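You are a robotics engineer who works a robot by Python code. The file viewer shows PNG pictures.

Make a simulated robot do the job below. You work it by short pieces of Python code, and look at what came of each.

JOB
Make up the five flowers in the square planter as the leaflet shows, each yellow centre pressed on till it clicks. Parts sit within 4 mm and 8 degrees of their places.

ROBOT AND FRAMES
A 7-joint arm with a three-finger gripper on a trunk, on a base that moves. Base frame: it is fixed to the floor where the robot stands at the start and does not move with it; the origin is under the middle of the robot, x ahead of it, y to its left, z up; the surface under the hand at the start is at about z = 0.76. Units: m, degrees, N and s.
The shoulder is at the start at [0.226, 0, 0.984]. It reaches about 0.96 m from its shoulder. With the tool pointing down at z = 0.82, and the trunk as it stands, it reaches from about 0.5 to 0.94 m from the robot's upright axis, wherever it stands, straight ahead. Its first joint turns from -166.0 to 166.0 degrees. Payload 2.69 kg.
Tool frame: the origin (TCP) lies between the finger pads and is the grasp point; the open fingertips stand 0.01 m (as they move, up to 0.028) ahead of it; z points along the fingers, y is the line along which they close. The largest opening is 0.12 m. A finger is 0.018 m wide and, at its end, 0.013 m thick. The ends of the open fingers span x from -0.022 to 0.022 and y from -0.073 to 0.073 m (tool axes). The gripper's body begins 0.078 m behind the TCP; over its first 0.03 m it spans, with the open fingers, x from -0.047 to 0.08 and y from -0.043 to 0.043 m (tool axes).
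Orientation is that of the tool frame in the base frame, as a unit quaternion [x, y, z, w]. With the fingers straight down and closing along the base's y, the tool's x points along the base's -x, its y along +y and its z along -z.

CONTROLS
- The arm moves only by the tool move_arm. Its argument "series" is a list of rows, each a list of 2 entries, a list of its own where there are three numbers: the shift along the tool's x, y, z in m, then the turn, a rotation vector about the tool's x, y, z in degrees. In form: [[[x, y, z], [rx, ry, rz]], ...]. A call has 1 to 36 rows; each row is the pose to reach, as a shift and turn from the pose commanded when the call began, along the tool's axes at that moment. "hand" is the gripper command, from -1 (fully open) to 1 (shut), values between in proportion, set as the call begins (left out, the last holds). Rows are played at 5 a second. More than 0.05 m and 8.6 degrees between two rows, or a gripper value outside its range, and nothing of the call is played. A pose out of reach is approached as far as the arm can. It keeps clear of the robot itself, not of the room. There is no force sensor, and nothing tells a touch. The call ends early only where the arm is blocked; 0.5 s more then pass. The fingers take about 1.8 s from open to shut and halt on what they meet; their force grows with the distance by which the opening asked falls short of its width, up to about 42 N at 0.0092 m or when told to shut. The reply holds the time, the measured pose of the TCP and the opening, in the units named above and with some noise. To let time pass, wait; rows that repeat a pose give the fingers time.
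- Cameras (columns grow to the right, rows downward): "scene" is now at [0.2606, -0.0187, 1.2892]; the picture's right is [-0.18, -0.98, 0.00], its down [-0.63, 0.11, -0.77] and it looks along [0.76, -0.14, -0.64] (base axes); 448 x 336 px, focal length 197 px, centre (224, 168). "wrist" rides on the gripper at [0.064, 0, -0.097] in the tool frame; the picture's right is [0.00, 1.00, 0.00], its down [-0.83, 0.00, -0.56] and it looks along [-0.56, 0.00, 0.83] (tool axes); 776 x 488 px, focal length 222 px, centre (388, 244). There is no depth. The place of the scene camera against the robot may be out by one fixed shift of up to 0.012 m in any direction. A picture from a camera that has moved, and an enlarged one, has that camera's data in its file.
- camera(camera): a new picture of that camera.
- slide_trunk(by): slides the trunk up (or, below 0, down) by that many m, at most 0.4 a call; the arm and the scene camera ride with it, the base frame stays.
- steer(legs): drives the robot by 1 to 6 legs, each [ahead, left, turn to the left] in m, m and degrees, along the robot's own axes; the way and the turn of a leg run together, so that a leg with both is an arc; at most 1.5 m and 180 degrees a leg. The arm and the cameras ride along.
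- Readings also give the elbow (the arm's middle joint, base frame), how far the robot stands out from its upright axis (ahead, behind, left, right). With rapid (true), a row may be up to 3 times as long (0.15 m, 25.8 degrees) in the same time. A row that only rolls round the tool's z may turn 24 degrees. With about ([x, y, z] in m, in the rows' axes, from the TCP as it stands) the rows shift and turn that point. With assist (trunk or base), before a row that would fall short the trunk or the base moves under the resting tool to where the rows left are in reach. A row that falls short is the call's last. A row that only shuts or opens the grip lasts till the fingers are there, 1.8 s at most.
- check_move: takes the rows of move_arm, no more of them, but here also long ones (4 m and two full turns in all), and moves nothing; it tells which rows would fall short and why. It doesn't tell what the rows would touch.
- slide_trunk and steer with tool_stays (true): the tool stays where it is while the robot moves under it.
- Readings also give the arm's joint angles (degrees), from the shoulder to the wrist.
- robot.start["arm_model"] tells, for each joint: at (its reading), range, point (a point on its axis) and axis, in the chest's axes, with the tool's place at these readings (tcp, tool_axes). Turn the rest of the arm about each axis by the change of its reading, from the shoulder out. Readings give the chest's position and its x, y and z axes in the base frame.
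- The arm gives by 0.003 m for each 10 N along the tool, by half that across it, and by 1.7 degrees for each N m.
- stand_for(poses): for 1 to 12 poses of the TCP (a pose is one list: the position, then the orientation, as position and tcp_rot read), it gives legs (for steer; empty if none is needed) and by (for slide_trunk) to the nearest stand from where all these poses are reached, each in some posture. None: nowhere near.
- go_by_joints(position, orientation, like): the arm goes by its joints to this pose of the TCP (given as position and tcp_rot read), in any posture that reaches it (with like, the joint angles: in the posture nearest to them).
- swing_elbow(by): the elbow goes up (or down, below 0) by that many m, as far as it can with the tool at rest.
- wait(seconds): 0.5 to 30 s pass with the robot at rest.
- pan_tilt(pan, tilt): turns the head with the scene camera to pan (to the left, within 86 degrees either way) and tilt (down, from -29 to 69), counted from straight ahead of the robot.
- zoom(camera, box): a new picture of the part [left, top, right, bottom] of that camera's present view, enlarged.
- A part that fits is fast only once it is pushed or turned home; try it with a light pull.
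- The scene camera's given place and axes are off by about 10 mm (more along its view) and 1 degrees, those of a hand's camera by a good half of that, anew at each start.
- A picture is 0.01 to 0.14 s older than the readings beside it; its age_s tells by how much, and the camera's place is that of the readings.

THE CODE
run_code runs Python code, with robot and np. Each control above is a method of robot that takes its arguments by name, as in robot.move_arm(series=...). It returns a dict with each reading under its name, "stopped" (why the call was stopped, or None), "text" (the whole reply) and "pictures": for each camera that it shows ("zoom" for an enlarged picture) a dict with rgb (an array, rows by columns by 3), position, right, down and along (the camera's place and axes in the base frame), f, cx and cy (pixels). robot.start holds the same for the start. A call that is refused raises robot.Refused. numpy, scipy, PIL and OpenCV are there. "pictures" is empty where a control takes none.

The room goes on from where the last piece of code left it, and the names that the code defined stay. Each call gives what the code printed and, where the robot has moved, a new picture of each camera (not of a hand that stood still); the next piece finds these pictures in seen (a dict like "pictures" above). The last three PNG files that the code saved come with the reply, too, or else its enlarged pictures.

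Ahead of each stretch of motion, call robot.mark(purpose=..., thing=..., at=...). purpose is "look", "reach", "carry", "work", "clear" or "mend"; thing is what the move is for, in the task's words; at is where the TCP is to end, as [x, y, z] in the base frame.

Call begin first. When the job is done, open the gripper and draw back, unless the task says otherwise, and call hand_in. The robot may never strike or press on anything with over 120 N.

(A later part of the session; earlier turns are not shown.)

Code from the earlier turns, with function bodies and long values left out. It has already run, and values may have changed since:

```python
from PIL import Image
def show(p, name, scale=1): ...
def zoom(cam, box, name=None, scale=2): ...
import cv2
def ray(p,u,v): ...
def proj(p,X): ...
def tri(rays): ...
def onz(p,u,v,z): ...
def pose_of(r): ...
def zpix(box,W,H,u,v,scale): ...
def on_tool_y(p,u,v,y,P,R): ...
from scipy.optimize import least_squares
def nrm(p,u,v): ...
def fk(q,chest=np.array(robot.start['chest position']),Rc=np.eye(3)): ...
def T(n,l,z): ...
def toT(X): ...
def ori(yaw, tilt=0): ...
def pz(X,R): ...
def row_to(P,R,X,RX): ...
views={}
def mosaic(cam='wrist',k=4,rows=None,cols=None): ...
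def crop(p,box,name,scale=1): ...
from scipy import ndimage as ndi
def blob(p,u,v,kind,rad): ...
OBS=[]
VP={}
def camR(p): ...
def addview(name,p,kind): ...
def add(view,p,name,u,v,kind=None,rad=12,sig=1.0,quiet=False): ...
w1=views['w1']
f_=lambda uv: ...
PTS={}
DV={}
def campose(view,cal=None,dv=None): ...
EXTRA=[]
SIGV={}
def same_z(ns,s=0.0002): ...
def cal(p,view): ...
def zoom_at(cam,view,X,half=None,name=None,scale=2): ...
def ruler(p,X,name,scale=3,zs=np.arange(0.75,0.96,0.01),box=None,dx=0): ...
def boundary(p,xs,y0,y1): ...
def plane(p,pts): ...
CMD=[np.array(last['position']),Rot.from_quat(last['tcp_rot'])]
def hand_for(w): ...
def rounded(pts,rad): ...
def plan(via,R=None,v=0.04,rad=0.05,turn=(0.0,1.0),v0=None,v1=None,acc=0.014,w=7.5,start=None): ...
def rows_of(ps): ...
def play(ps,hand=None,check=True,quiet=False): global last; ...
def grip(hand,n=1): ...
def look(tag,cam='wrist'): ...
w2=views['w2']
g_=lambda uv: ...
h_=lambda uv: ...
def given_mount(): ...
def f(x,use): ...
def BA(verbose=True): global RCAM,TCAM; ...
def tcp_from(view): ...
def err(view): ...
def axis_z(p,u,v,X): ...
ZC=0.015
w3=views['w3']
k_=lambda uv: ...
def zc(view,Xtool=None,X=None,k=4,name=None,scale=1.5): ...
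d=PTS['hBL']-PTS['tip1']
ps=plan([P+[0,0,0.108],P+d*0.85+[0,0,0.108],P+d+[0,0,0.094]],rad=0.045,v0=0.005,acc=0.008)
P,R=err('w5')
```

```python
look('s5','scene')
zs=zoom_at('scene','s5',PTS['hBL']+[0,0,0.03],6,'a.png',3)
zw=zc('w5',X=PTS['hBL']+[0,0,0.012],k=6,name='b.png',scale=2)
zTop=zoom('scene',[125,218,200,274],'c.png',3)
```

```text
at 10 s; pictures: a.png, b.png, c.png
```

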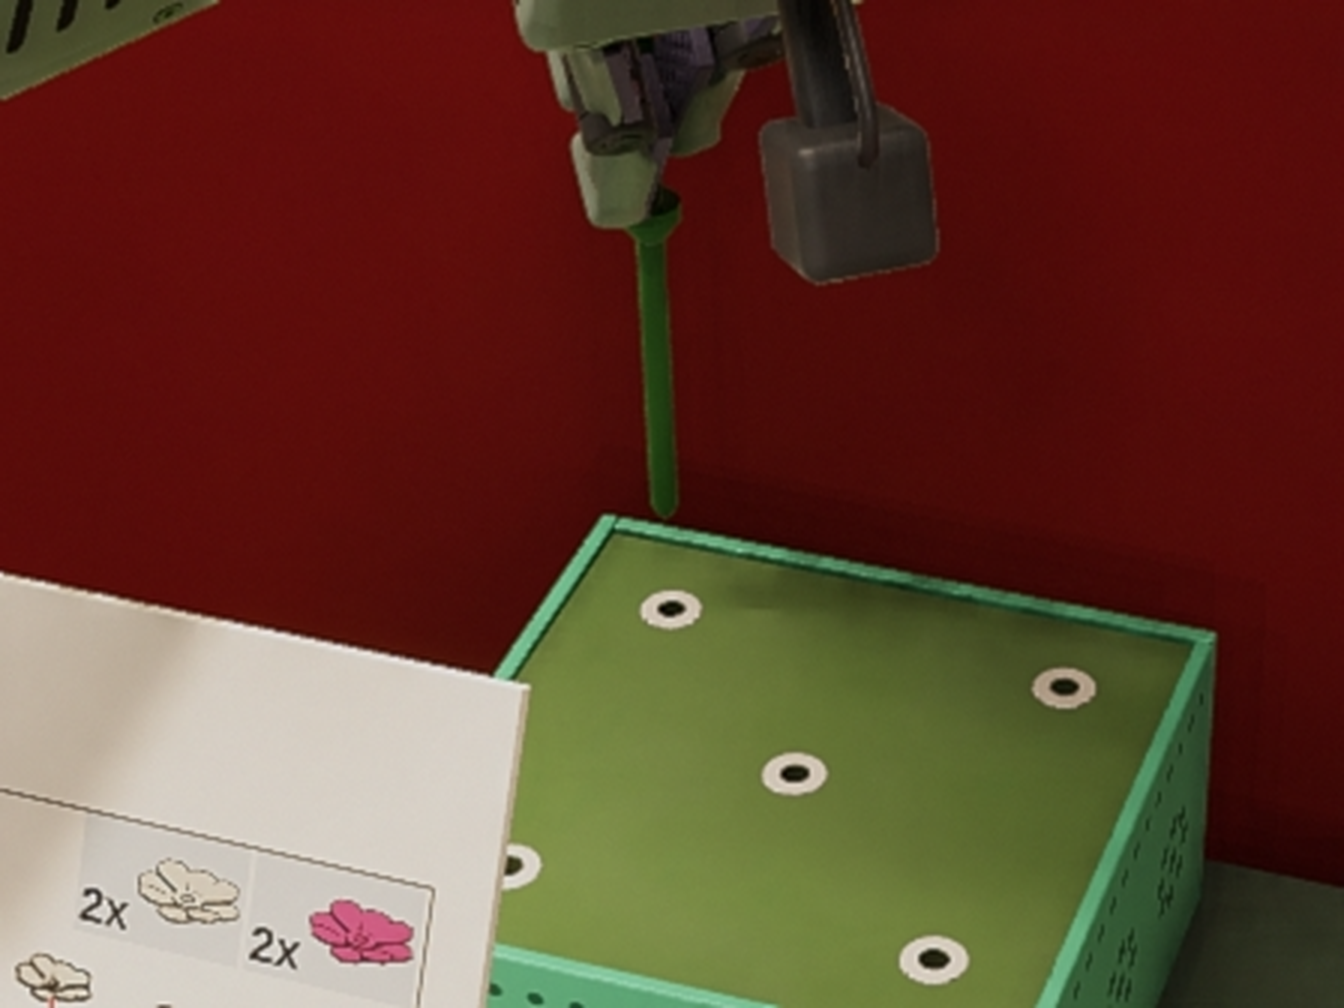

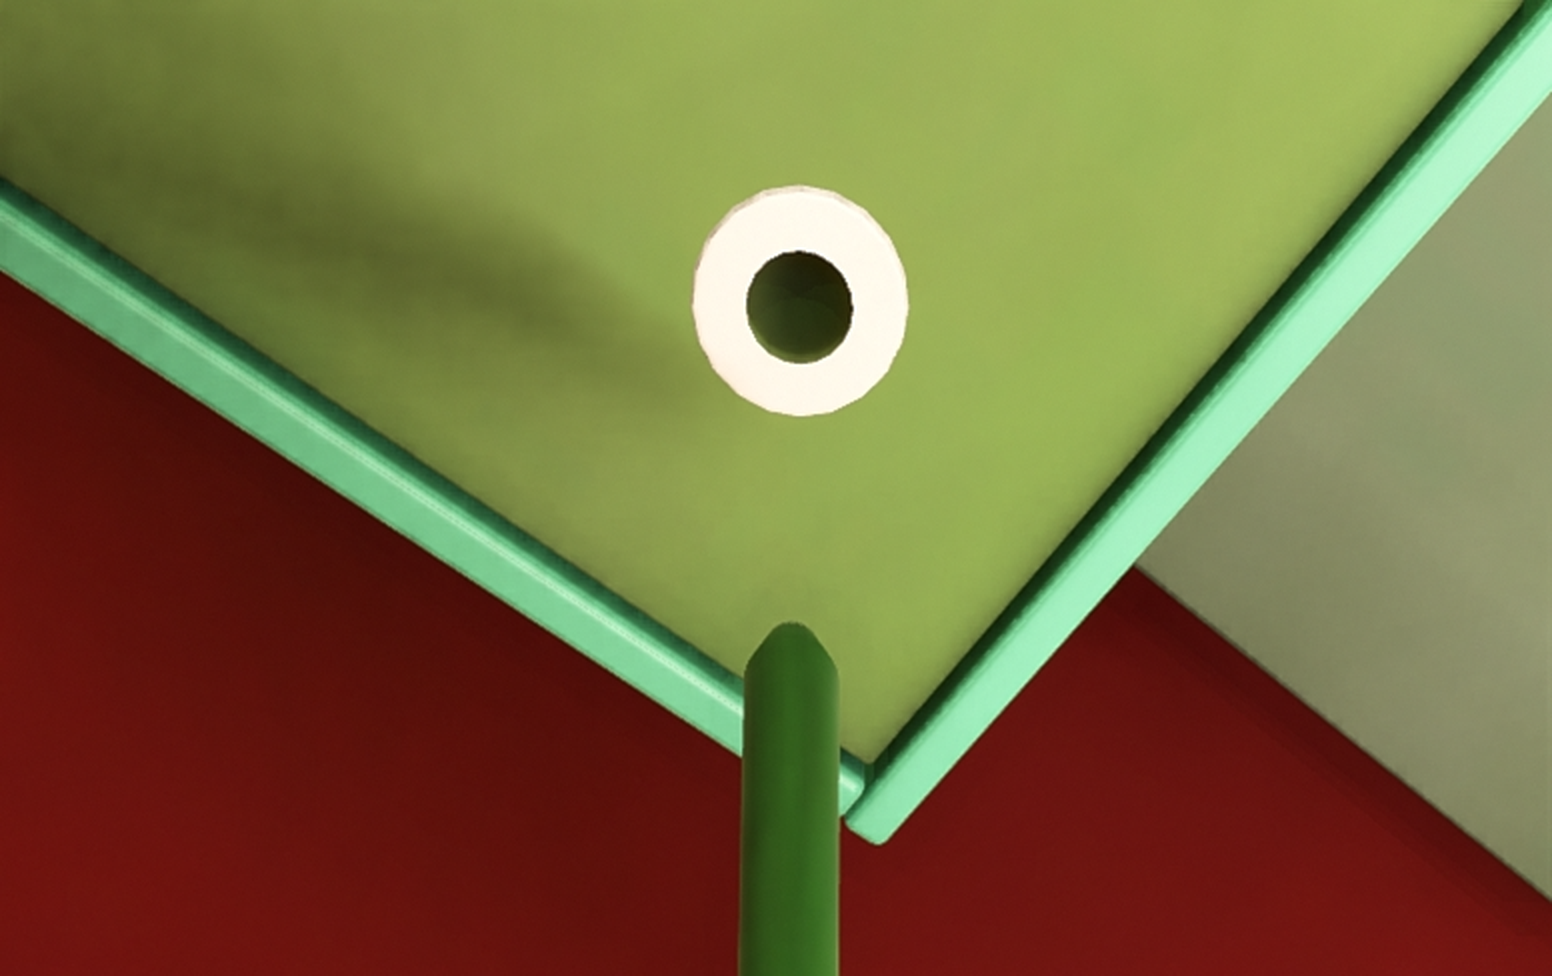

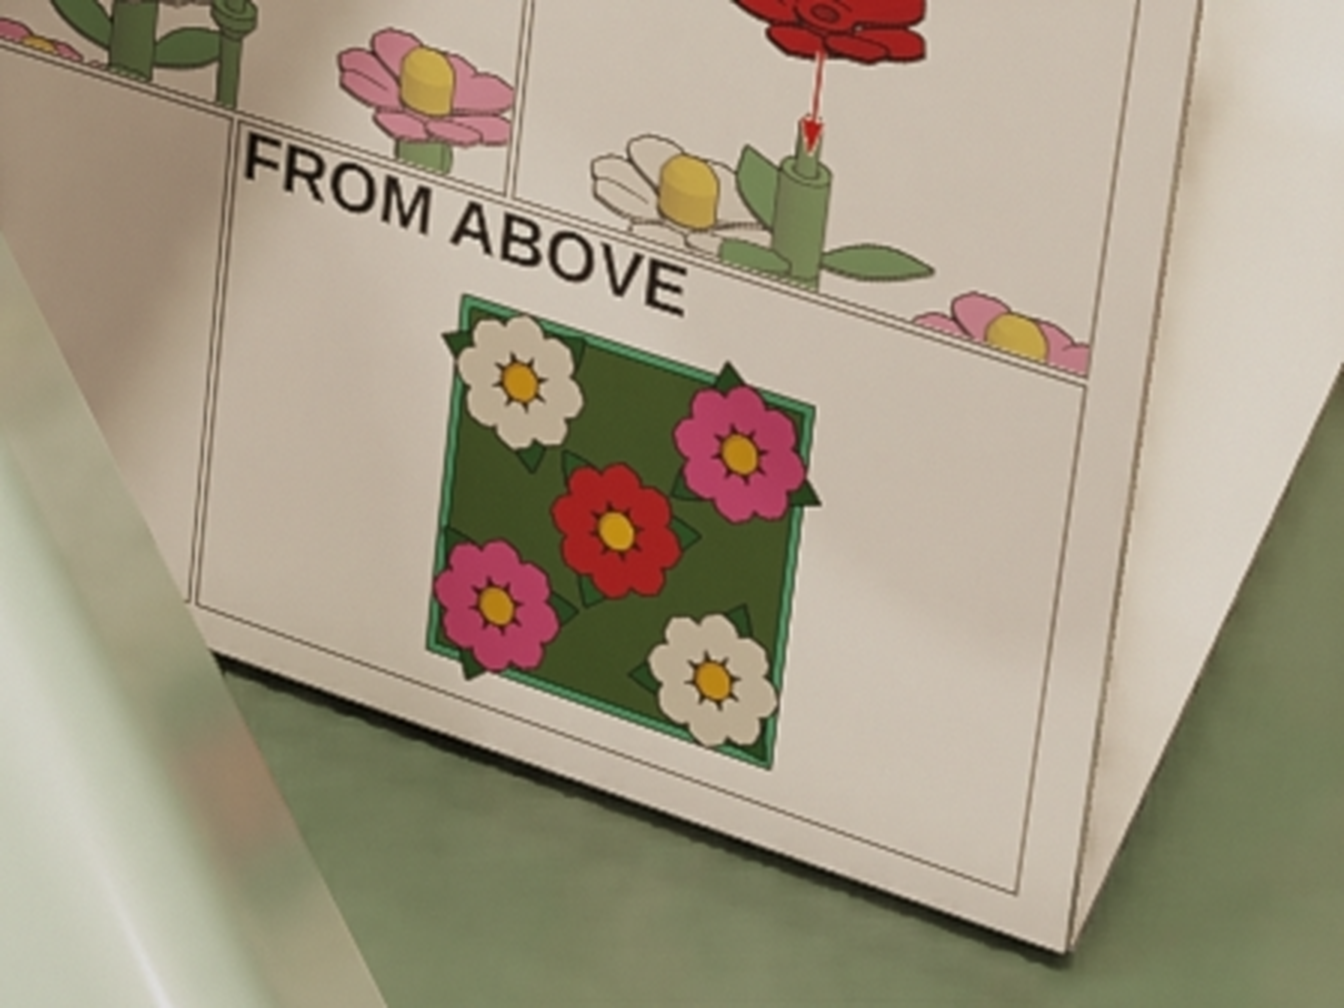

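```python
for n,uv in dict(hBL=(670,609),hBR=(1064,688),hC=(794,774),hFR=(933,959)).items(): add('s5',zs,n,uv[0]/3,uv[1]/3,'white',17,sig=0.4)
add('s5',zs,'leafletC',527/3,686/3,sig=2)
add('w5',zw,'hBL',400,153.5,sig=0.7)
def square(P):
    return np.r_[(P['hBL']+P['hFR']-2*P['hC'])[:2],(P['hBR']+P['hFL']-2*P['hC'])[:2]]/0.0003
EXTRA.append(square)
BA(False)
zs=cal(zs,'s5');zw=cal(zw,'w5')
F,res=tri([ray(zs,665/3,512/3),ray(zw,792/2,645/2)]);print('foot',F.round(4),res,'hole',PTS['hBL'].round(4),'diff mm',((F-PTS['hBL'])*1e3).round(1))
P,R=err('w5');print('foot in tool',R.inv().apply(F-P).round(4))
P3,R3=tcp_from('w3');tipT=R3.inv().apply(PTS['tip1']-P3);tipW=P+R.apply(tipT);print('tip',tipW.round(4),'stem vec',(tipW-F).round(4))
print('hole dia',np.linalg.norm(onz(zw,747/2,307/2,PTS['hBL'][2])-onz(zw,853/2,307/2,PTS['hBL'][2])))
for n in ['hBL','hBR','hFL','hFR','hC']: print(n,PTS[n].round(4))
```

```text
s5 hBL [0.4 0.2] 8.0
s5 hBR [0.  0.1] 8.3
s5 hC [0.  0.1] 8.7
s5 hFR [0.3 0.3] 9.5
rms 0.38 outliers []
wrist [  5.7   4.5 -10.2] [-0.28 -0.01  0.31] sd [0.7 0.9 0.8] [0.16 0.09 0.09] in tool [ 0.0661  0.0051 -0.1069]
foot [1.0138 0.0199 0.8678] [np.float64(0.0001526279392341945), np.float64(0.00015262793923419643)] hole [1.0128 0.02   0.8411] diff mm [ 1.  -0.1 26.7]
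w5 tcp [1.0068 0.0178 0.9811] minus cmd mm [ 0.3 -0.7 -1.2] deg [ 0.22 -0.11  0.  ]
foot in tool [0.0675 0.0004 0.0913]
tip [1.0151 0.0195 0.99  ] stem vec [ 0.0013 -0.0004  0.1221]
hole dia 0.006755045696926576
hBL [1.0128 0.02   0.8411]
hBR [ 0.9696 -0.0632  0.8411]
hFL [0.9295 0.0635 0.8411]
hFR [ 0.8863 -0.0198  0.8411]
hC [9.496e-01 1.000e-04 8.412e-01]
at 10 s; pictures: none, as the robot has not moved
```

```python
FOOT=R.inv().apply(F-P)
P=CMD[0];c=np.array([-0.0013,0.0001,0])
r=play(plan([P+c+[0,0,-0.012],P+c+[0,0,-0.039]],v=0.007,v0=0.005,v1=0.004,rad=0.005))
look('w6');P,R=err('w6');print('foot',(P+R.apply(FOOT)-PTS['hBL']).round(4))
zw=zc('w6',[0.035,0,0.05],k=3,name='a.png',scale=1.5)
look('s6','scene');zs=zoom_at('scene','s6',PTS['hBL']+[0,0,0.03],6,'b.png',2)
```

```text
6 rows t 12.0 stopped None pos [1.0039 0.0191 0.9436] lag mm [-1.4  0.5  0.2] deg [ 0.17 -0.02 -0.05] open 0.006 elbow [0.6428, 0.2828, 1.1048] q [-38.2, 102.1, 86.5, 97.0, 115.5, 78.6, 107.3] chest z 1.0269
w6 tcp [1.0045 0.0182 0.9431] minus cmd mm [-0.7 -0.4 -0.3] deg [ 0.25  0.03 -0.11]
foot [-0.0015  0.0003 -0.0114]
at 12 s; pictures: scene, wrist, a.png, b.png
```

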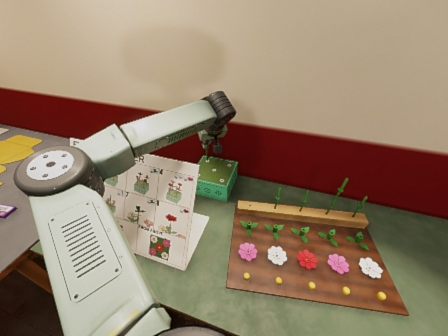

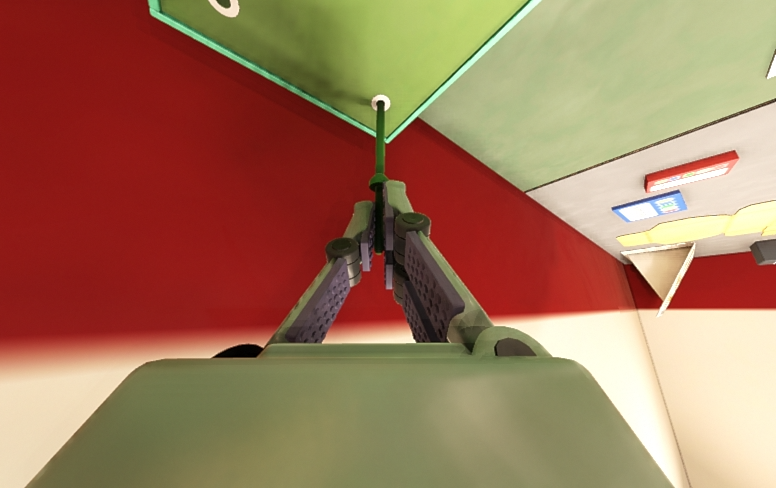

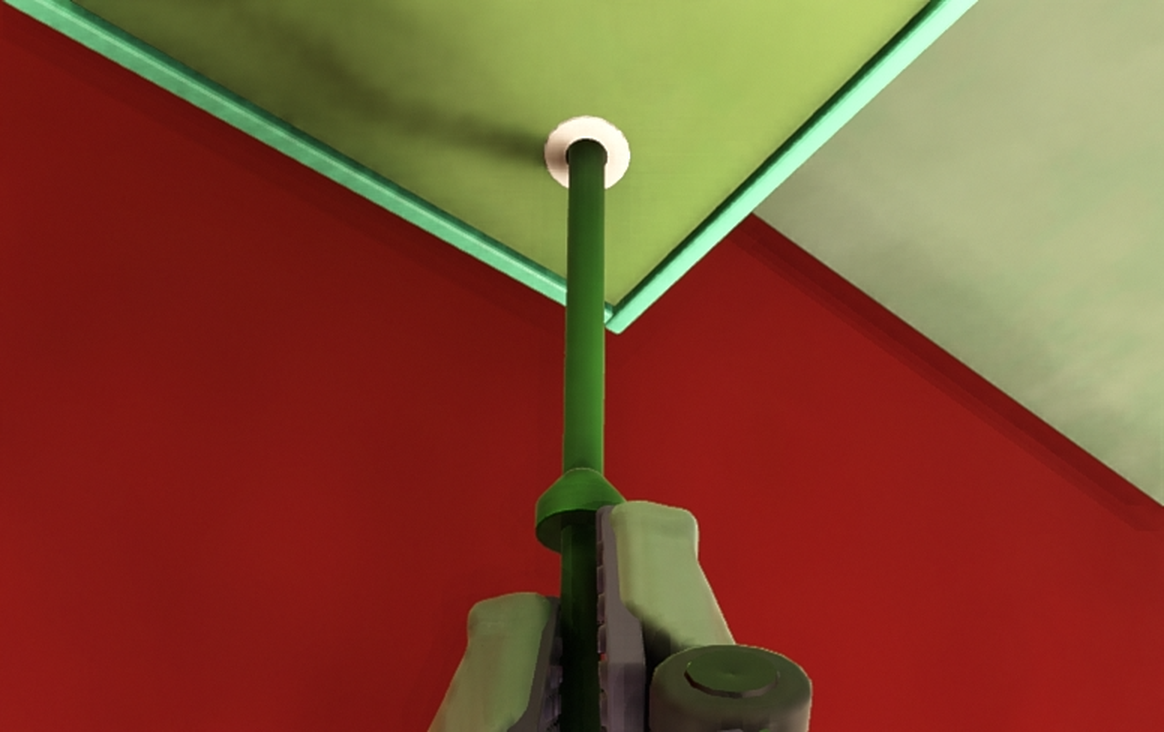

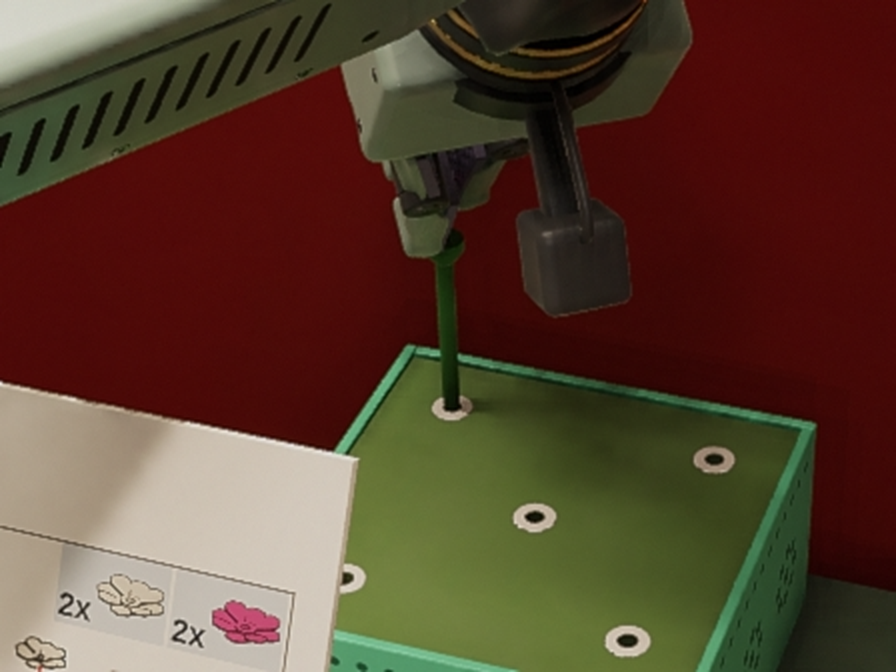

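```python
def raw(view): 
    p=views[view];return p
def collar_px():
    z=zoom('wrist',[388-64.67,200-40.67,388+64.67,200+40.67]);return z
cz0=collar_px()
P=CMD[0]
r=play(plan([P+[0.0005,0,-0.0145]],v=0.005,v0=0.004,v1=0.003))
look('w7');P,R=err('w7');print('foot',(P+R.apply(FOOT)-PTS['hBL']).round(4))
cz1=collar_px()
Image.fromarray(np.hstack([cz0['rgb'][:,180:500],cz1['rgb'][:,180:500]]).astype(np.uint8)).save('a.png')
```

```text
3 rows t 12.9 stopped None pos [1.0057 0.0169 0.9281] lag mm [-0.1 -1.7 -0.8] deg [ 0.2  -0.02 -0.16] open 0.006 elbow [0.6438, 0.2859, 1.0987] q [-38.1, 101.2, 87.8, 97.6, 116.8, 77.8, 106.4] chest z 1.0269
w7 tcp [1.0044 0.0178 0.9281] minus cmd mm [-1.3 -0.8 -0.8] deg [ 0.25  0.09 -0.15]
foot [-0.0017 -0.0001 -0.0264]
at 13 s; pictures: scene, wrist, a.png
```

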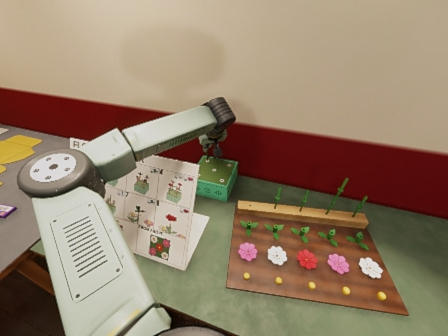

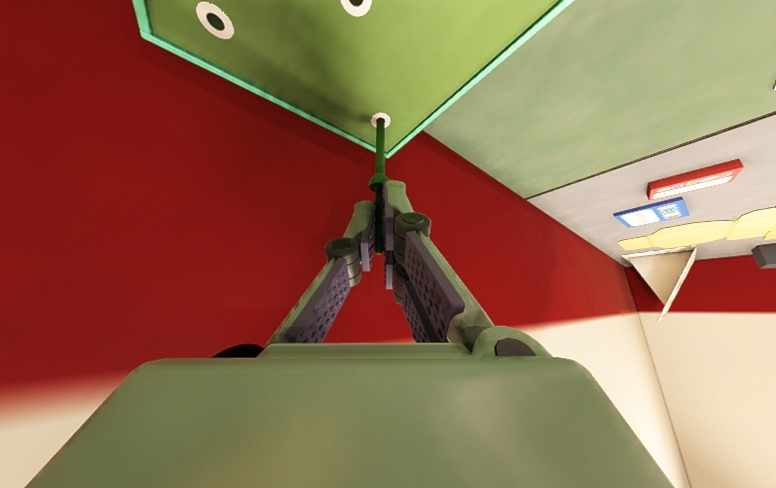

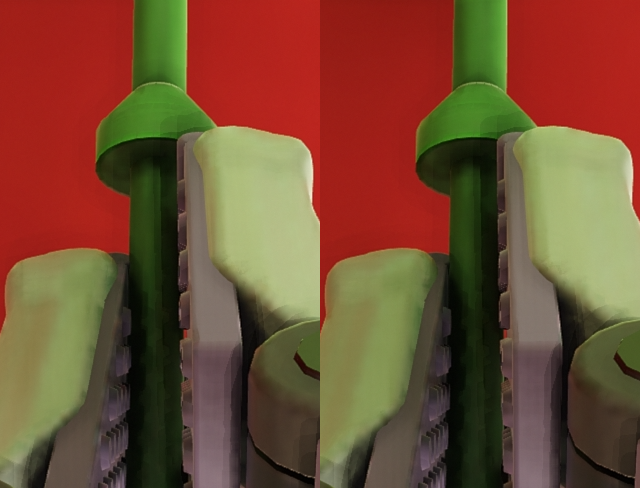

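```python
P=CMD[0]
r=play(plan([P+[0.0003,0,-0.006]],v=0.003,v0=0.003,v1=0.003))
look('w8');P,R=err('w8');print('foot',(P+R.apply(FOOT)-PTS['hBL']).round(4))
cz1=collar_px()
Image.fromarray(np.hstack([cz0['rgb'][:,180:500],cz1['rgb'][:,180:500]]).astype(np.uint8)).save('a.png')
```

```text
3 rows t 13.8 stopped None pos [1.0053 0.0176 0.9227] lag mm [-0.8 -1.  -0.2] deg [ 0.26  0.14 -0.02] open 0.006 elbow [0.6473, 0.2845, 1.0911] q [-38.0, 99.7, 87.7, 97.6, 118.2, 78.3, 106.5] chest z 1.0299
w8 tcp [1.005  0.0179 0.9228] minus cmd mm [-1.  -0.7 -0.1] deg [ 0.29  0.17 -0.03]
foot [-0.0013  0.     -0.0316]
at 14 s; pictures: scene, wrist, a.png
```

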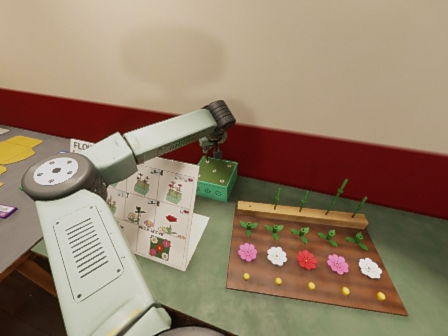

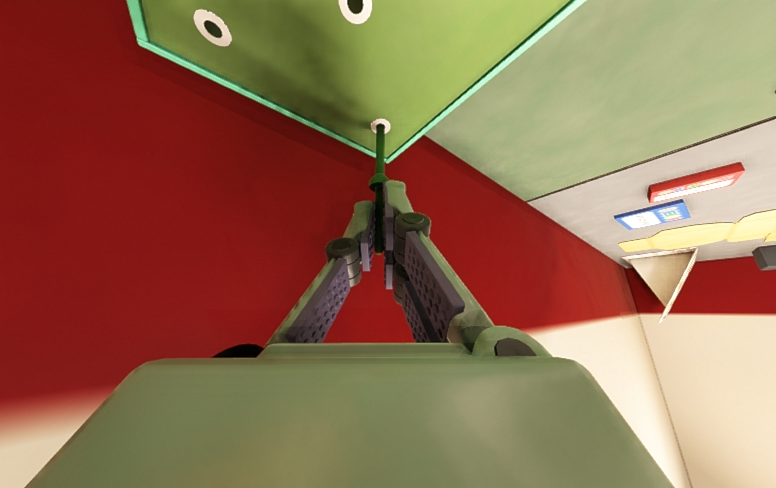

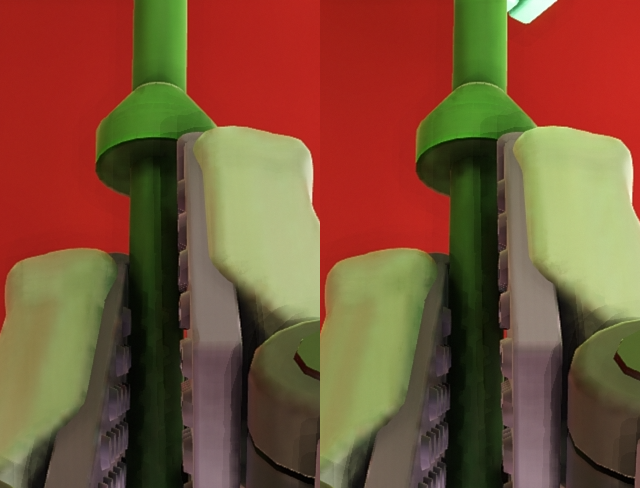

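```python
P=CMD[0]
r=play([(P+[0,0,-0.003],CMD[1])])
look('w9');P,R=err('w9');print('foot',(P+R.apply(FOOT)-PTS['hBL']).round(4))
cz1=collar_px()
Image.fromarray(np.hstack([cz0['rgb'][:,180:500],cz1['rgb'][:,180:500]]).astype(np.uint8)).save('a.png')
for v in ('w8','w9'):
    print(v,[blob(views[v],*proj(cal(views[v],v),PTS[n]),'white',rad)[0].round(2) for n,rad in (('hBL',16),('hBR',28))],[proj(cal(views[v],v),PTS[n]).round(2) for n in ('hBL','hBR')])
```

```text
1 rows t 14.1 stopped None pos [1.0056 0.0174 0.9202] lag mm [-0.5 -1.2  0.3] deg [ 0.26  0.14 -0.02] open 0.006 elbow [0.6474, 0.2856, 1.0916] q [-38.0, 99.6, 87.8, 97.6, 118.3, 78.2, 106.4] chest z 1.0297
w9 tcp [1.0052 0.0177 0.9217] minus cmd mm [-0.8 -0.9  1.8] deg [ 0.3   0.21 -0.07]
foot [-0.0012 -0.0001 -0.0328]
w8 [array([383.89, 124.19]), array([212.57,  27.77])] [array([380.48, 127.97]), array([212.55,  31.12])]
w9 [array([384.12, 126.44]), array([211.74,  30.44])] [array([380.71, 129.23]), array([212.21,  32.75])]
at 14 s; pictures: scene, wrist, a.png
```

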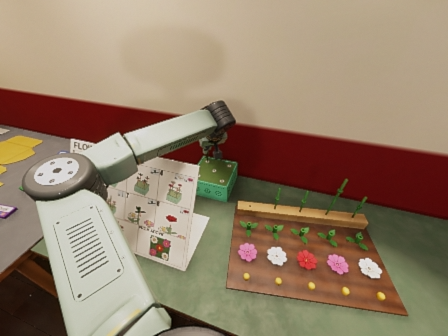

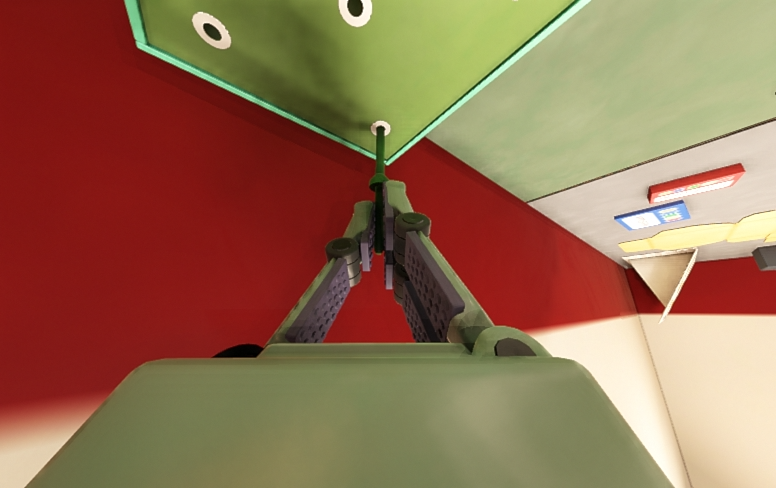

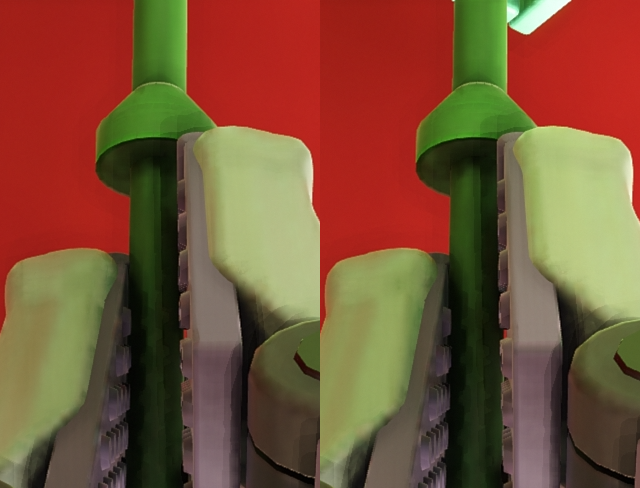

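```python
def circle_pts(X,r,n=72):
    a=np.linspace(0,2*np.pi,n,endpoint=False);return X+np.c_[r*np.cos(a),r*np.sin(a),0*a]
def sample(g,uv): return ndi.map_coordinates(g,[uv[...,1]-0.5,uv[...,0]-0.5],order=1,mode='nearest')
def fit_circle(z,X,r,g,sign=-1,search=0.004,minfrac=0.3,free_r=False,ret=False,dbg=None):
    """centre (at X's height) of a level circle of radius r whose edge steps by sign (outward) in picture g"""
    g=ndi.gaussian_filter(g,0.8);X=np.array(X,float)
    a=np.linspace(0,2*np.pi,90,endpoint=False);e=np.c_[np.cos(a),np.sin(a),0*a]
    px=np.linalg.norm(X-z['position'])/z['f'];h=max(px*1.5,0.0002)
    H,W=g.shape
    def score(c):
        o=proj(z,c[...,None,:]+e*(r+h));i=proj(z,c[...,None,:]+e*(r-h))
        ok=(o[...,0]>1)&(o[...,0]<W-1)&(o[...,1]>1)&(o[...,1]<H-1)
        return (np.sqrt(np.clip(sign*(sample(g,o)-sample(g,i)),0,None))*ok).mean(-1)
    st=np.arange(-search,search+1e-9,max(h,search/25));G=np.stack(np.meshgrid(st,st),-1).reshape(-1,2);C=X+np.c_[G,0*G[:,0]]
    c=C[np.argmax(score(C))]
    for it in range(2):
        rs=r+np.linspace(-4*h,4*h,41)
        uv=proj(z,c+e[:,None,:]*rs[None,:,None]);pr=sample(g,uv);d=sign*np.gradient(pr,axis=1)
        k=d.argmax(1);m=d.max(1);ok=(k>2)&(k<38)&(m>0.35*np.percentile(m,75))&(uv[:,20,0]>2)&(uv[:,20,0]<W-2)&(uv[:,20,1]>2)&(uv[:,20,1]<H-2)
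        w=np.clip(d-0.5*m[:,None],0,None);rk=(w*rs).sum(1)/(w.sum(1)+1e-9)
        Q=(c+e*rk[:,None])[ok,:2]
        if ok.mean()<minfrac: return None
        s=least_squares(lambda x:(np.linalg.norm(Q-x[:2],axis=1)-x[2])/(h*0.4)+0*x[0] if free_r else np.r_[(np.linalg.norm(Q-x[:2],axis=1)-x[2])/(h*0.4),(x[2]-r)/0.00003],np.r_[c[:2],r],loss='cauchy',x_scale=1e-3)
        c=np.r_[s.x[:2],X[2]]
    inl=(np.abs(s.fun[:len(Q)])<1.5).sum()/90
    if dbg:
        im=cv2.resize(z['rgb'].astype(np.uint8),None,fx=2,fy=2,interpolation=cv2.INTER_CUBIC)
        for u,v in proj(z,circle_pts(c,s.x[2],36))*2: cv2.circle(im,(int(u),int(v)),1,(255,0,255),-1)
        Image.fromarray(im).save(dbg)
    if inl<minfrac: return None
    return c,s.x[2],inl
def inview(view,X,m=6):
    kind=VP[view][0];b=dict(f=222.1,cx=388.,cy=244.) if kind=='w' else dict(f=196.6,cx=224.,cy=168.)
    c=cal(b,view);u,v=proj(c,X)
    return (X-c['position'])@c['along']>0 and m<u<2*b['cx']-m and m<v<(345 if kind=='w' else 330)
RING=0.0068
def rings(view,names=('hBL','hBR','hFL','hFR','hC'),free=False):
    cam='wrist' if VP[view][0]=='w' else 'scene';z=None;n_ok=0
    for n in names:
        if not inview(view,PTS[n],0): continue
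        if z is None or not(np.all(proj(z,PTS[n])>0.12*np.array(z['rgb'].shape[1::-1])) and np.all(proj(z,PTS[n])<0.88*np.array(z['rgb'].shape[1::-1]))):
            z=zoom_at(cam,view,PTS[n],4 if cam=='wrist' else 6)
        o=fit_circle(z,PTS[n],RING,z['rgb'][...,2].astype(float),-1,free_r=free,minfrac=0.45)
        if o is None: continue
        if free: print(view,n,((o[0]-PTS[n])*1e3).round(1),round(o[1]*1e3,2),round(o[2],2))
        add(view,z,n,*proj(z,o[0]),sig=0.7 if cam=='wrist' else 0.4);n_ok+=1
    return n_ok
look('w10');err('w10');rings('w10',free=True)
def solve_view(view,quiet=False):
    ob=[o for o in OBS if o[0]==view and o[1] in PTS];sv=np.array(SIGV.get(view,[0.0007]*3+[0.001]*3))
    def f(d):
        t,R=campose(view,dv={view:d});out=[]
        for o in ob:
            q=R.T@(PTS[o[1]]-t);out+=list((q[:2]/q[2]-o[2])/np.hypot(o[3],0.00015/q[2]))
        return np.r_[out,d/sv]
    s=least_squares(f,np.zeros(6),x_scale=1e-3,loss='soft_l1',f_scale=2);DV[view]=s.x
    if not quiet: print(view,'registered on',[o[1] for o in ob],(s.x[:3]*1e3).round(1),np.degrees(s.x[3:]).round(2),'max res',np.abs(s.fun[:-6]).max().round(1) if ob else None)
solve_view('w10');P,R=err('w10');print('foot',(P+R.apply(FOOT)-PTS['hBL']).round(4))
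for v in ('w7','w8','w9','w10'):
    z=cal(views[v],v);z['position'],Rr=campose(v,dv={})[0],campose(v,dv={})[1]
    for n in ('hBL','hBR','hC'):
        o=fit_circle(z,PTS[n],RING,z['rgb'][...,2].astype(float),-1,minfrac=0.3)
        if o: print(v,n,proj(z,o[0]).round(2))
```

```text
w10 tcp [1.0052 0.0177 0.9217] minus cmd mm [-0.8 -0.9  1.8] deg [ 0.3   0.21 -0.07]
w10 hBL [-0.1  0.1  0. ] 6.87 0.83
w10 hBR [-0.4  0.4  0. ] 6.93 1.0
w10 hC [-0.2  0.1  0. ] 6.86 0.6
w10 registered on ['hBL', 'hBR', 'hC'] [ 0.1 -0.1  0.2] [-0.02  0.    0.02] max res 0.9
w10 tcp [1.0053 0.0176 0.9218] minus cmd mm [-0.7 -1.   2. ] deg [ 0.28  0.21 -0.04]
foot [-0.0011 -0.0002 -0.0326]
w7 hBL [380.82 121.05]
w7 hBR [215.75  21.64]
w7 hC [355.79  -3.6 ]
w8 hBL [380.72 126.89]
w8 hBR [213.3   29.12]
w8 hC [355.51   4.06]
w9 hBL [380.76 129.03]
w9 hBR [212.5  31.8]
w9 hC [355.45   6.97]
w10 hBL [380.75 129.03]
w10 hBR [212.5  31.8]
w10 hC [355.44   6.96]
at 14 s; pictures: 153_zoom.png, 154_zoom.png, 155_zoom.png
```

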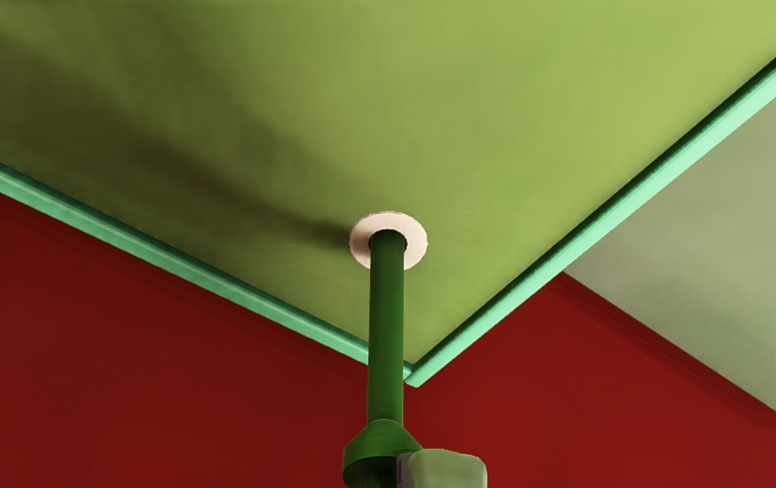

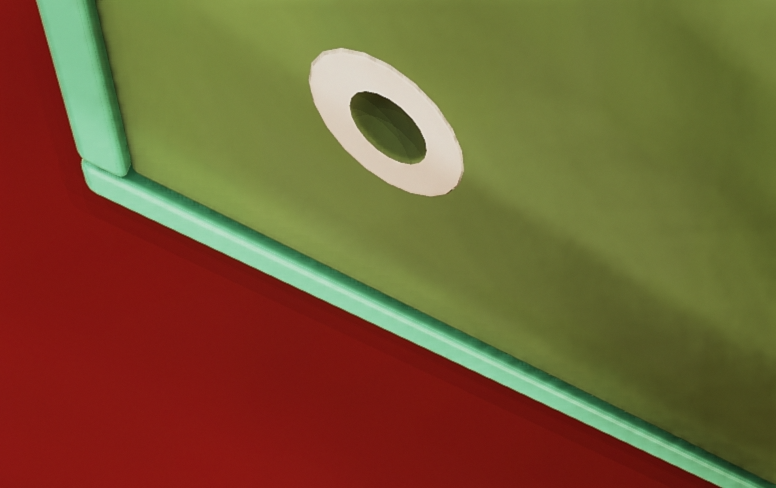

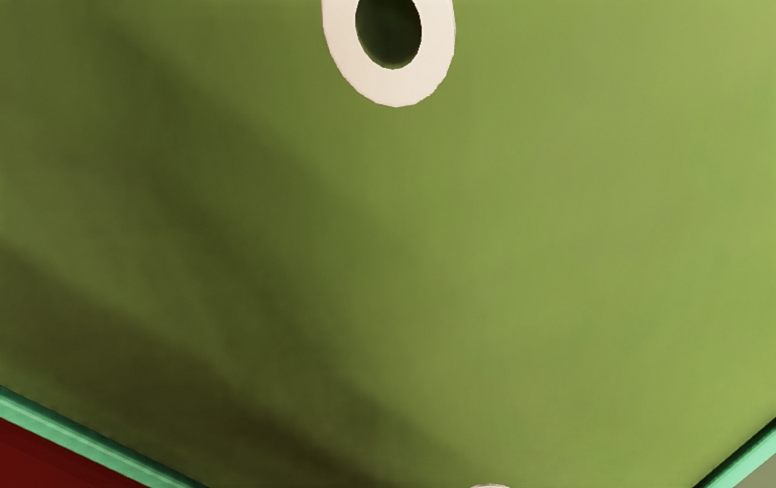

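```python
RING=0.00688
P=CMD[0]
r=play([(P+[0,0,-0.002],CMD[1]),(P+[0,0,-0.0035],CMD[1]),(P+[0,0,-0.004],CMD[1])])
look('w11');rings('w11');solve_view('w11');P,R=err('w11');print('foot',(P+R.apply(FOOT)-PTS['hBL']).round(4))
cz1=collar_px()
Image.fromarray(np.hstack([cz0['rgb'][:,180:500],cz1['rgb'][:,180:500]]).astype(np.uint8)).save('a.png')
```

```text
3 rows t 14.9 stopped None pos [1.0051 0.0172 0.9201] lag mm [-1.  -1.4  4.2] deg [ 0.39 -0.11  0.02] open 0.006 elbow [0.6474, 0.2856, 1.0916] q [-38.0, 99.5, 88.0, 97.8, 118.7, 78.1, 106.0] chest z 1.0291
w11 registered on ['hBL', 'hBR', 'hC'] [-0.7  0.   1. ] [-0.01 -0.    0.  ] max res 0.7
w11 tcp [1.0049 0.0174 0.9216] minus cmd mm [-1.2 -1.2  5.7] deg [ 0.3  -0.13  0.03]
foot [-0.0009 -0.0004 -0.0329]
at 15 s; pictures: scene, wrist, a.png
```

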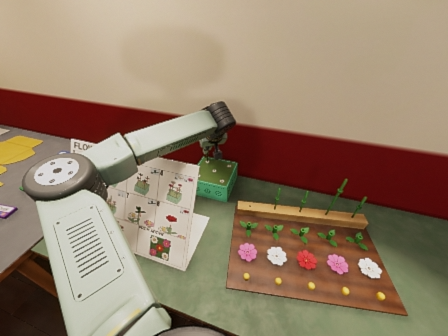

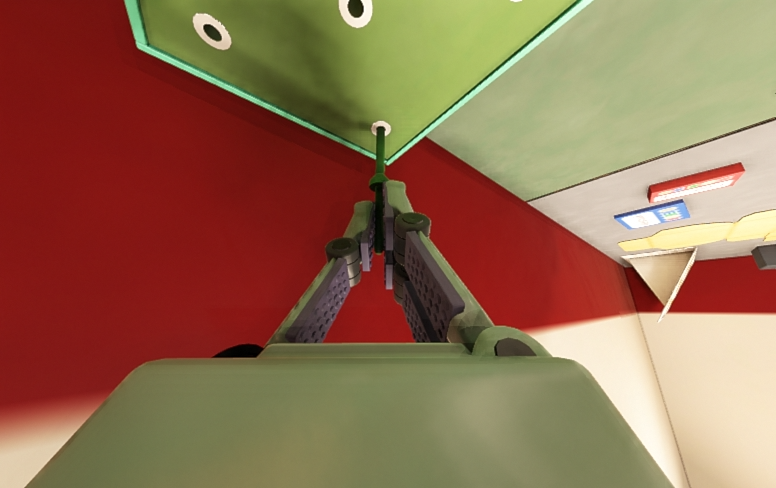

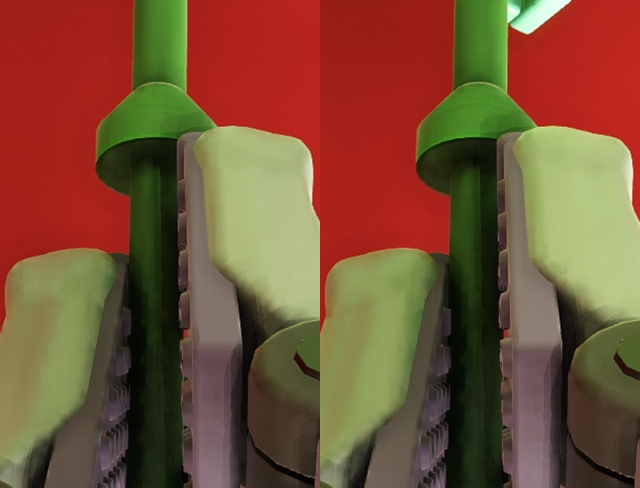

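```python
DEPTH=0.0328
def stem_grasp(i,R):
    tip=PTS[f'tip{i}'];return np.array([tip[0],tip[1],0.8768])-R.apply([0,0,ZC])
def release_rows(up=0.004):
    P,R=CMD;return [(P+[0,0,up*0.8],R),(P+[0,0,up],R)]
Rg=ori(10,40);G=stem_grasp(2,Rg)-np.array([0.0005,-0.001,0.0003])
a=release_rows(0.005);P=a[-1][0]
ps=a+plan([P+[-0.02,-0.003,0.06],G+[0.0,0.0,0.085],G],Rg,rad=0.05,start=a[-1])
robot.mark(purpose='reach',thing='second short stem',at=list(map(float,G)))
r=play(ps,hand=hand_for(0.025))
look('w12');P,R=err('w12')
def swivel(r):
    S=np.array(r['chest position'])+np.array(r['chest axes'][0])*0.1;P,R=pose_of(r);W=P-R.apply([0,0,0.2354]);E=np.array(r['elbow'])
    u=(W-S)/np.linalg.norm(W-S);e=E-S-u*((E-S)@u);l=np.cross([0,0,1],u);l/=np.linalg.norm(l);return np.degrees(np.arctan2(e@np.cross(u,l),e@l))
print('swivel',swivel(r),swivel(robot.start))
z=zc('w12',[0.025,0,0.04],k=3,name='a.png',scale=1.5)
look('s12','scene');zs=zoom_at('scene','s12',PTS['hC']+[0,0,0.03],6,'b.png',2)
print(proj(zs,PTS['leafletC'])*2)
```

```text
16 rows t 18.5 stopped None pos [ 0.7525 -0.1835  0.8859] lag mm [ 0.8 -1.1 -2.1] deg [-0.09 -0.04 -0.02] open 0.0249 elbow [0.6919, 0.1372, 1.1254] q [-12.9, 105.4, 91.7, 124.1, 112.6, 100.5, 60.2] chest z 1.028
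w12 tcp [ 0.7511 -0.1826  0.8877] minus cmd mm [-0.6 -0.2 -0.3] deg [-0.06 -0.03 -0.01]
swivel 15.064877205253557 -0.14161946443395143
[272.12787608 352.34449259]
at 19 s; pictures: scene, wrist, a.png, b.png
```

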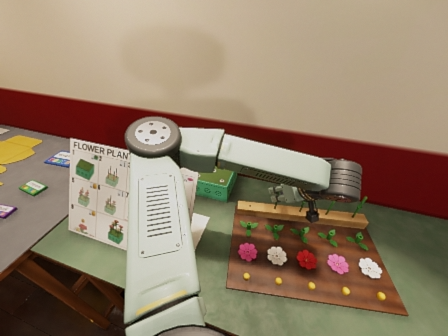

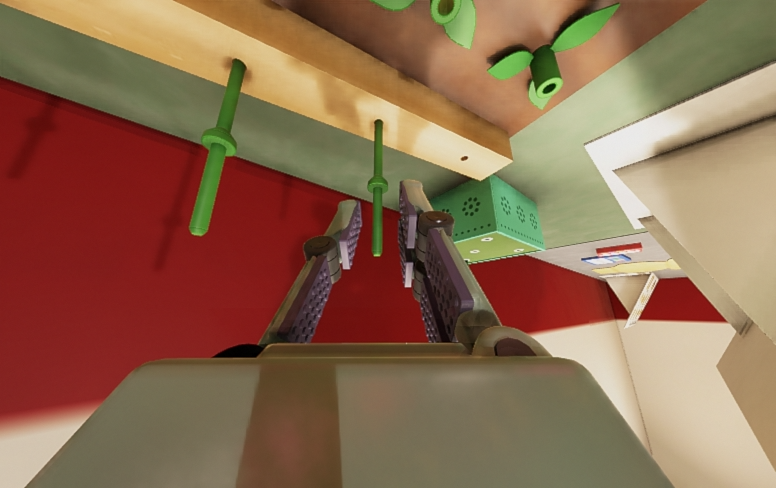

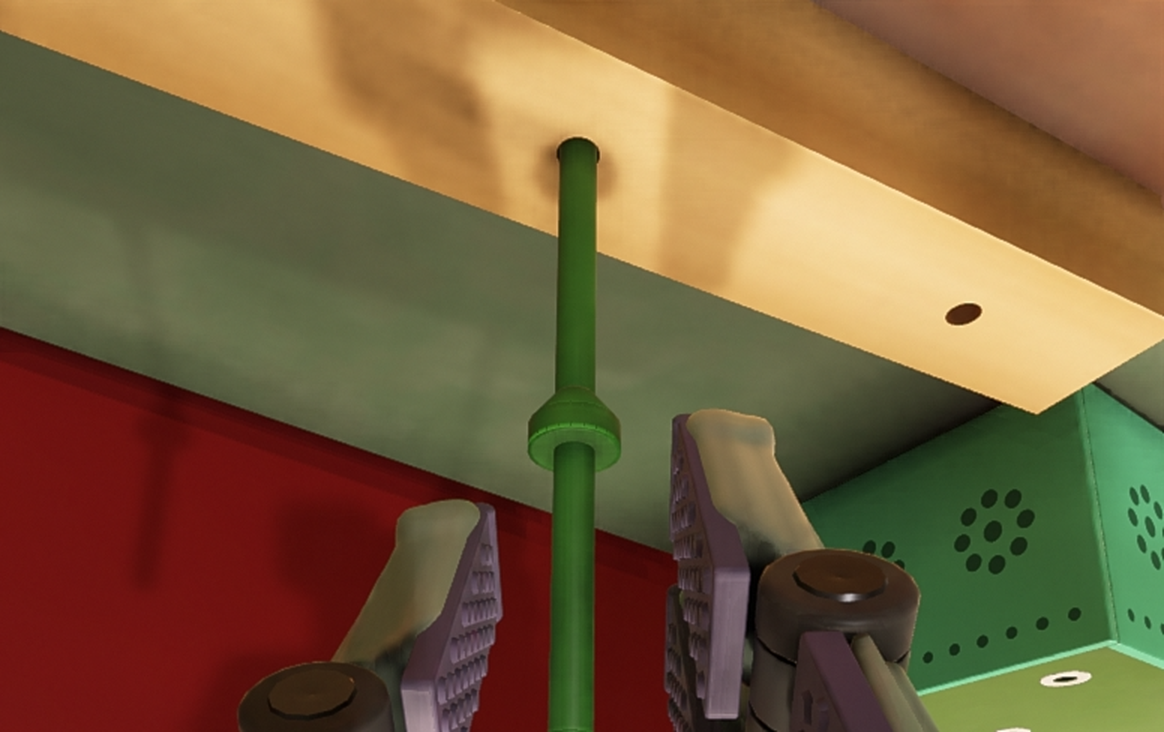

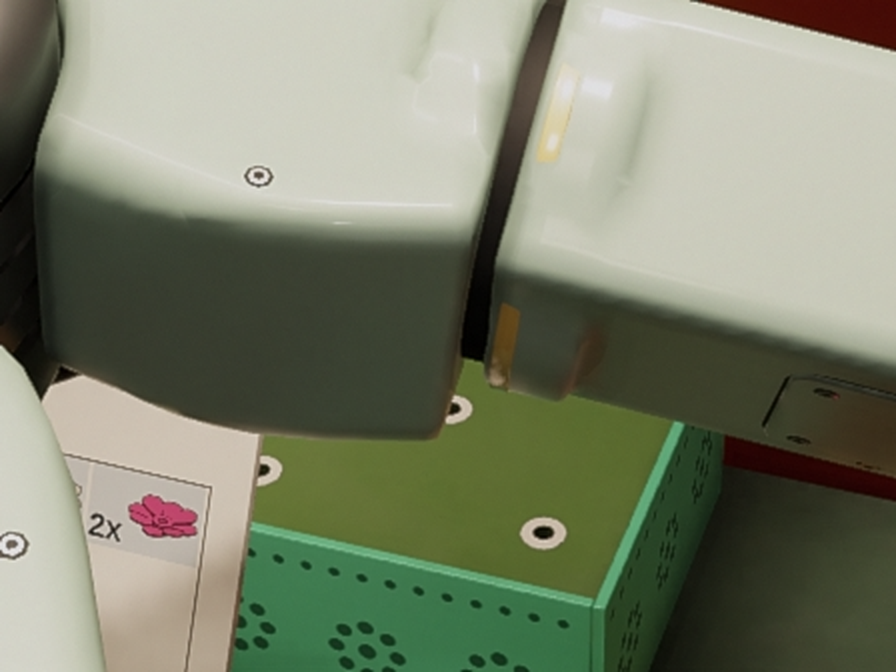

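```python
def green(z):
    a=z['rgb'].astype(float);return (a[...,1]-0.5*(a[...,0]+a[...,2]))/(a.sum(-1)+15)*3
def tool_pic(z):
    q=dict(z);q['position']=TCAM.copy();q['right'],q['down'],q['along']=RCAM.T;return q
def rod_y(z,Xt,r=0.003,search=0.005):
    """tool y of an upright rod expected at tool point Xt"""
    q=tool_pic(z);g=ndi.gaussian_filter(green(z),0.8)
    ys=np.arange(-search,search,0.00005);h=0.0003;sc=[]
    for y in ys:
        P=np.array(Xt)+np.array([[0,y-r-h,0],[0,y-r+h,0],[0,y+r-h,0],[0,y+r+h,0]])
        v=sample(g,proj(q,P));sc.append((v[1]-v[0])+(v[2]-v[3]))
    sc=np.array(sc);m=sc>0.8*sc.max();return Xt[1]+np.average(ys[m],weights=sc[m]),sc.max()
sd=np.array([np.sin(np.radians(40)),0,np.cos(np.radians(40))])
def stem_y(view):
    z=zc(view,[0.02,0,0.04],k=3)
    return [np.round(rod_y(z,np.array([0,0,ZC])+sd*s),4) for s in (0.0,0.01,0.045,0.06)]
print(stem_y('w12'))
print([np.round(rod_y(views['w3'],np.array([0,0,ZC])+sd*s),4) for s in (0.0,0.01,0.045,0.06)],[np.round(rod_y(views['w5'],np.array([0,0,ZC])+sd*s),4) for s in (0.045,0.06,0.08)])
```

```text
[array([-1.0000e-03,  2.2328e+00]), array([-1.0000e-03,  2.1856e+00]), array([-0.0011,  0.7065]), array([-0.0011,  0.6005])]
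[array([-0.0004,  0.2687]), array([-1.000e-04,  2.862e-01]), array([-2.000e-04,  5.916e-01]), array([-3.000e-04,  6.045e-01])] [array([1.0000e-04, 2.2767e+00]), array([2.0000e-04, 2.1811e+00]), array([2.0000e-04, 2.0322e+00])]
at 19 s; pictures: 171_zoom.png
```

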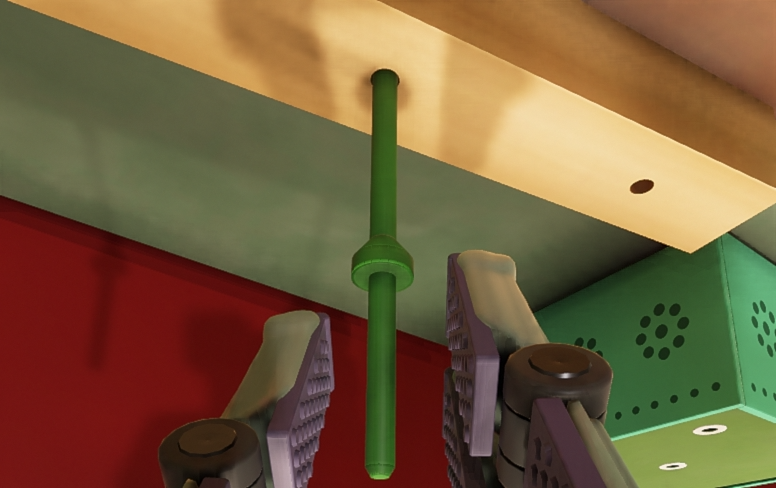

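```python
def close_on(dy=0.0,dx=0.0,hand=1.0,n=3):
    P=CMD[0]+CMD[1].apply([dx,dy,0])
    return play([(P,CMD[1])]*n,hand=hand,check=False)
def rod_end(z,Xt,dirn,search=0.005):
    """tool point where the rod's outline ends, searching along dirn through Xt"""
    q=tool_pic(z);g=ndi.gaussian_filter(green(z),0.8);ss=np.arange(-search,search,0.00005)
    pr=np.mean([sample(g,proj(q,Xt+np.array([0,dy,0])+ss[:,None]*dirn)) for dy in (-0.0004,0,0.0004)],0)
    d=-np.gradient(ndi.gaussian_filter1d(pr,3));m=d>0.7*d.max();k=np.argmax(d);m&=np.abs(ss-ss[k])<0.0006
    return np.average(ss[m],weights=d[m])
TIP=FOOT-sd*0.122
def stem_marks(z,foot,tip):
    y=rod_y(z,foot-sd*0.008,search=0.003)[0];f=foot.copy();f[1]=y
    t=tip.copy();t[1]=0.0
    return y,f+sd*rod_end(z,f,sd),t-sd*rod_end(z,t,-sd)
REF=stem_marks(views['w5'],FOOT,TIP);print(FOOT,TIP,REF)
hd=np.array([-sd[2],0,sd[0]])  # level, away from the robot, in tool axes
def foot_in_tool(view,extra=0.0):
    z=zc(view,(FOOT+TIP)/2+sd*(0.012+extra/2),k=2.4 if extra==0 else 2)
    y,f,t=stem_marks(z,FOOT+sd*extra,TIP)
    f0,t0=REF[1]+sd*extra,REF[2]
    nf=np.cross(f-TCAM,[0,1,0]);nt=np.cross(t-TCAM,[0,1,0])
    A=np.array([[nf@sd,nf@hd],[nt@sd,nt@hd*0.5]]);b=np.array([nf@(f-f0),nt@(t-t0)])
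    ds,dh=np.linalg.solve(A,b);F=FOOT+sd*(ds+extra)+hd*dh;F[1]=y
    print('stem shift: down %.1f ahead %.1f y %.1f mm'%(ds*1e3,dh*1e3,y*1e3));return F
r=close_on(-0.001);print(r['opening'])
assert 0.003<r['opening']<0.008
def carry_stem(hole,R,foot=FOOT,hover=0.014,via=None,clear=0.862):
    H=PTS[hole];E=H+[0,0,hover]-R.apply(foot)+np.array([0.0005,0.0007,0.0008])
    P=CMD[0];zt=max(E[2]+0.008,clear-R.apply(foot)[2])
    pts=[np.r_[P[:2],zt+0.008]]+(via or [])+[np.r_[(P+(E-P)*0.88)[:2],zt+0.005],E]
    robot.mark(purpose='carry',thing='stem to its hole in the planter',at=list(map(float,E-[0,0,hover+DEPTH])))
    return play(plan(pts,R,rad=0.045,v0=0.005,acc=0.008,turn=(0.25,0.95)))
r=carry_stem('hBR',Rg)
def aim_stem(tag,hole,extra=0.0):
    look(tag);rings(tag);solve_view(tag);P,R=err(tag);F=foot_in_tool(tag,extra)
    d=P+R.apply(F)-PTS[hole];print('foot minus hole mm',(d*1e3).round(1))
    z=zc(tag,X=PTS[hole]+[0,0,0.008],k=6,name='a.png',scale=1.2);return d,F
d,F=aim_stem('w13','hBR')
look('s13','scene');zs=zoom_at('scene','s13',PTS['hC']+[0,0,0.03],6,'b.png',2)
```

```text
[0.06747222 0.00039807 0.0913115 ] [-0.01094787  0.00039807 -0.00214593] (np.float64(-0.0007534732234252754), array([ 0.06832565, -0.00075347,  0.09232857]), array([-0.01165652,  0.        , -0.00299046]))
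3 rows t 20.1 stopped None pos [ 0.7513 -0.1824  0.8871] lag mm [-0.6  1.  -0.9] deg [-0.09 -0.04 -0.02] open 0.0061 elbow [0.6895, 0.1363, 1.1246] q [-12.8, 105.4, 91.7, 124.0, 112.6, 100.5, 60.1] chest z 1.028
0.0061
14 rows t 23.4 stopped None pos [ 0.9621 -0.066   0.969 ] lag mm [-1.2 -1.9 -0.2] deg [-0.2   0.06 -0.06] open 0.0061 elbow [0.6652, 0.2368, 1.1257] q [-30.1, 105.5, 85.0, 99.7, 113.3, 85.6, 98.5] chest z 1.0267
w13 registered on ['hBL', 'hBR', 'hFL', 'hC'] [-0.3  0.1  0.3] [-0.    0.01  0.02] max res 0.4
w13 tcp [ 0.9618 -0.0648  0.9694] minus cmd mm [-1.4 -0.7  0.2] deg [-0.19  0.06  0.06]
stem shift: down 5.6 ahead 5.8 y 0.4 mm
foot minus hole mm [4.7 0.7 9.3]
at 23 s; pictures: scene, wrist, a.png, b.png
```

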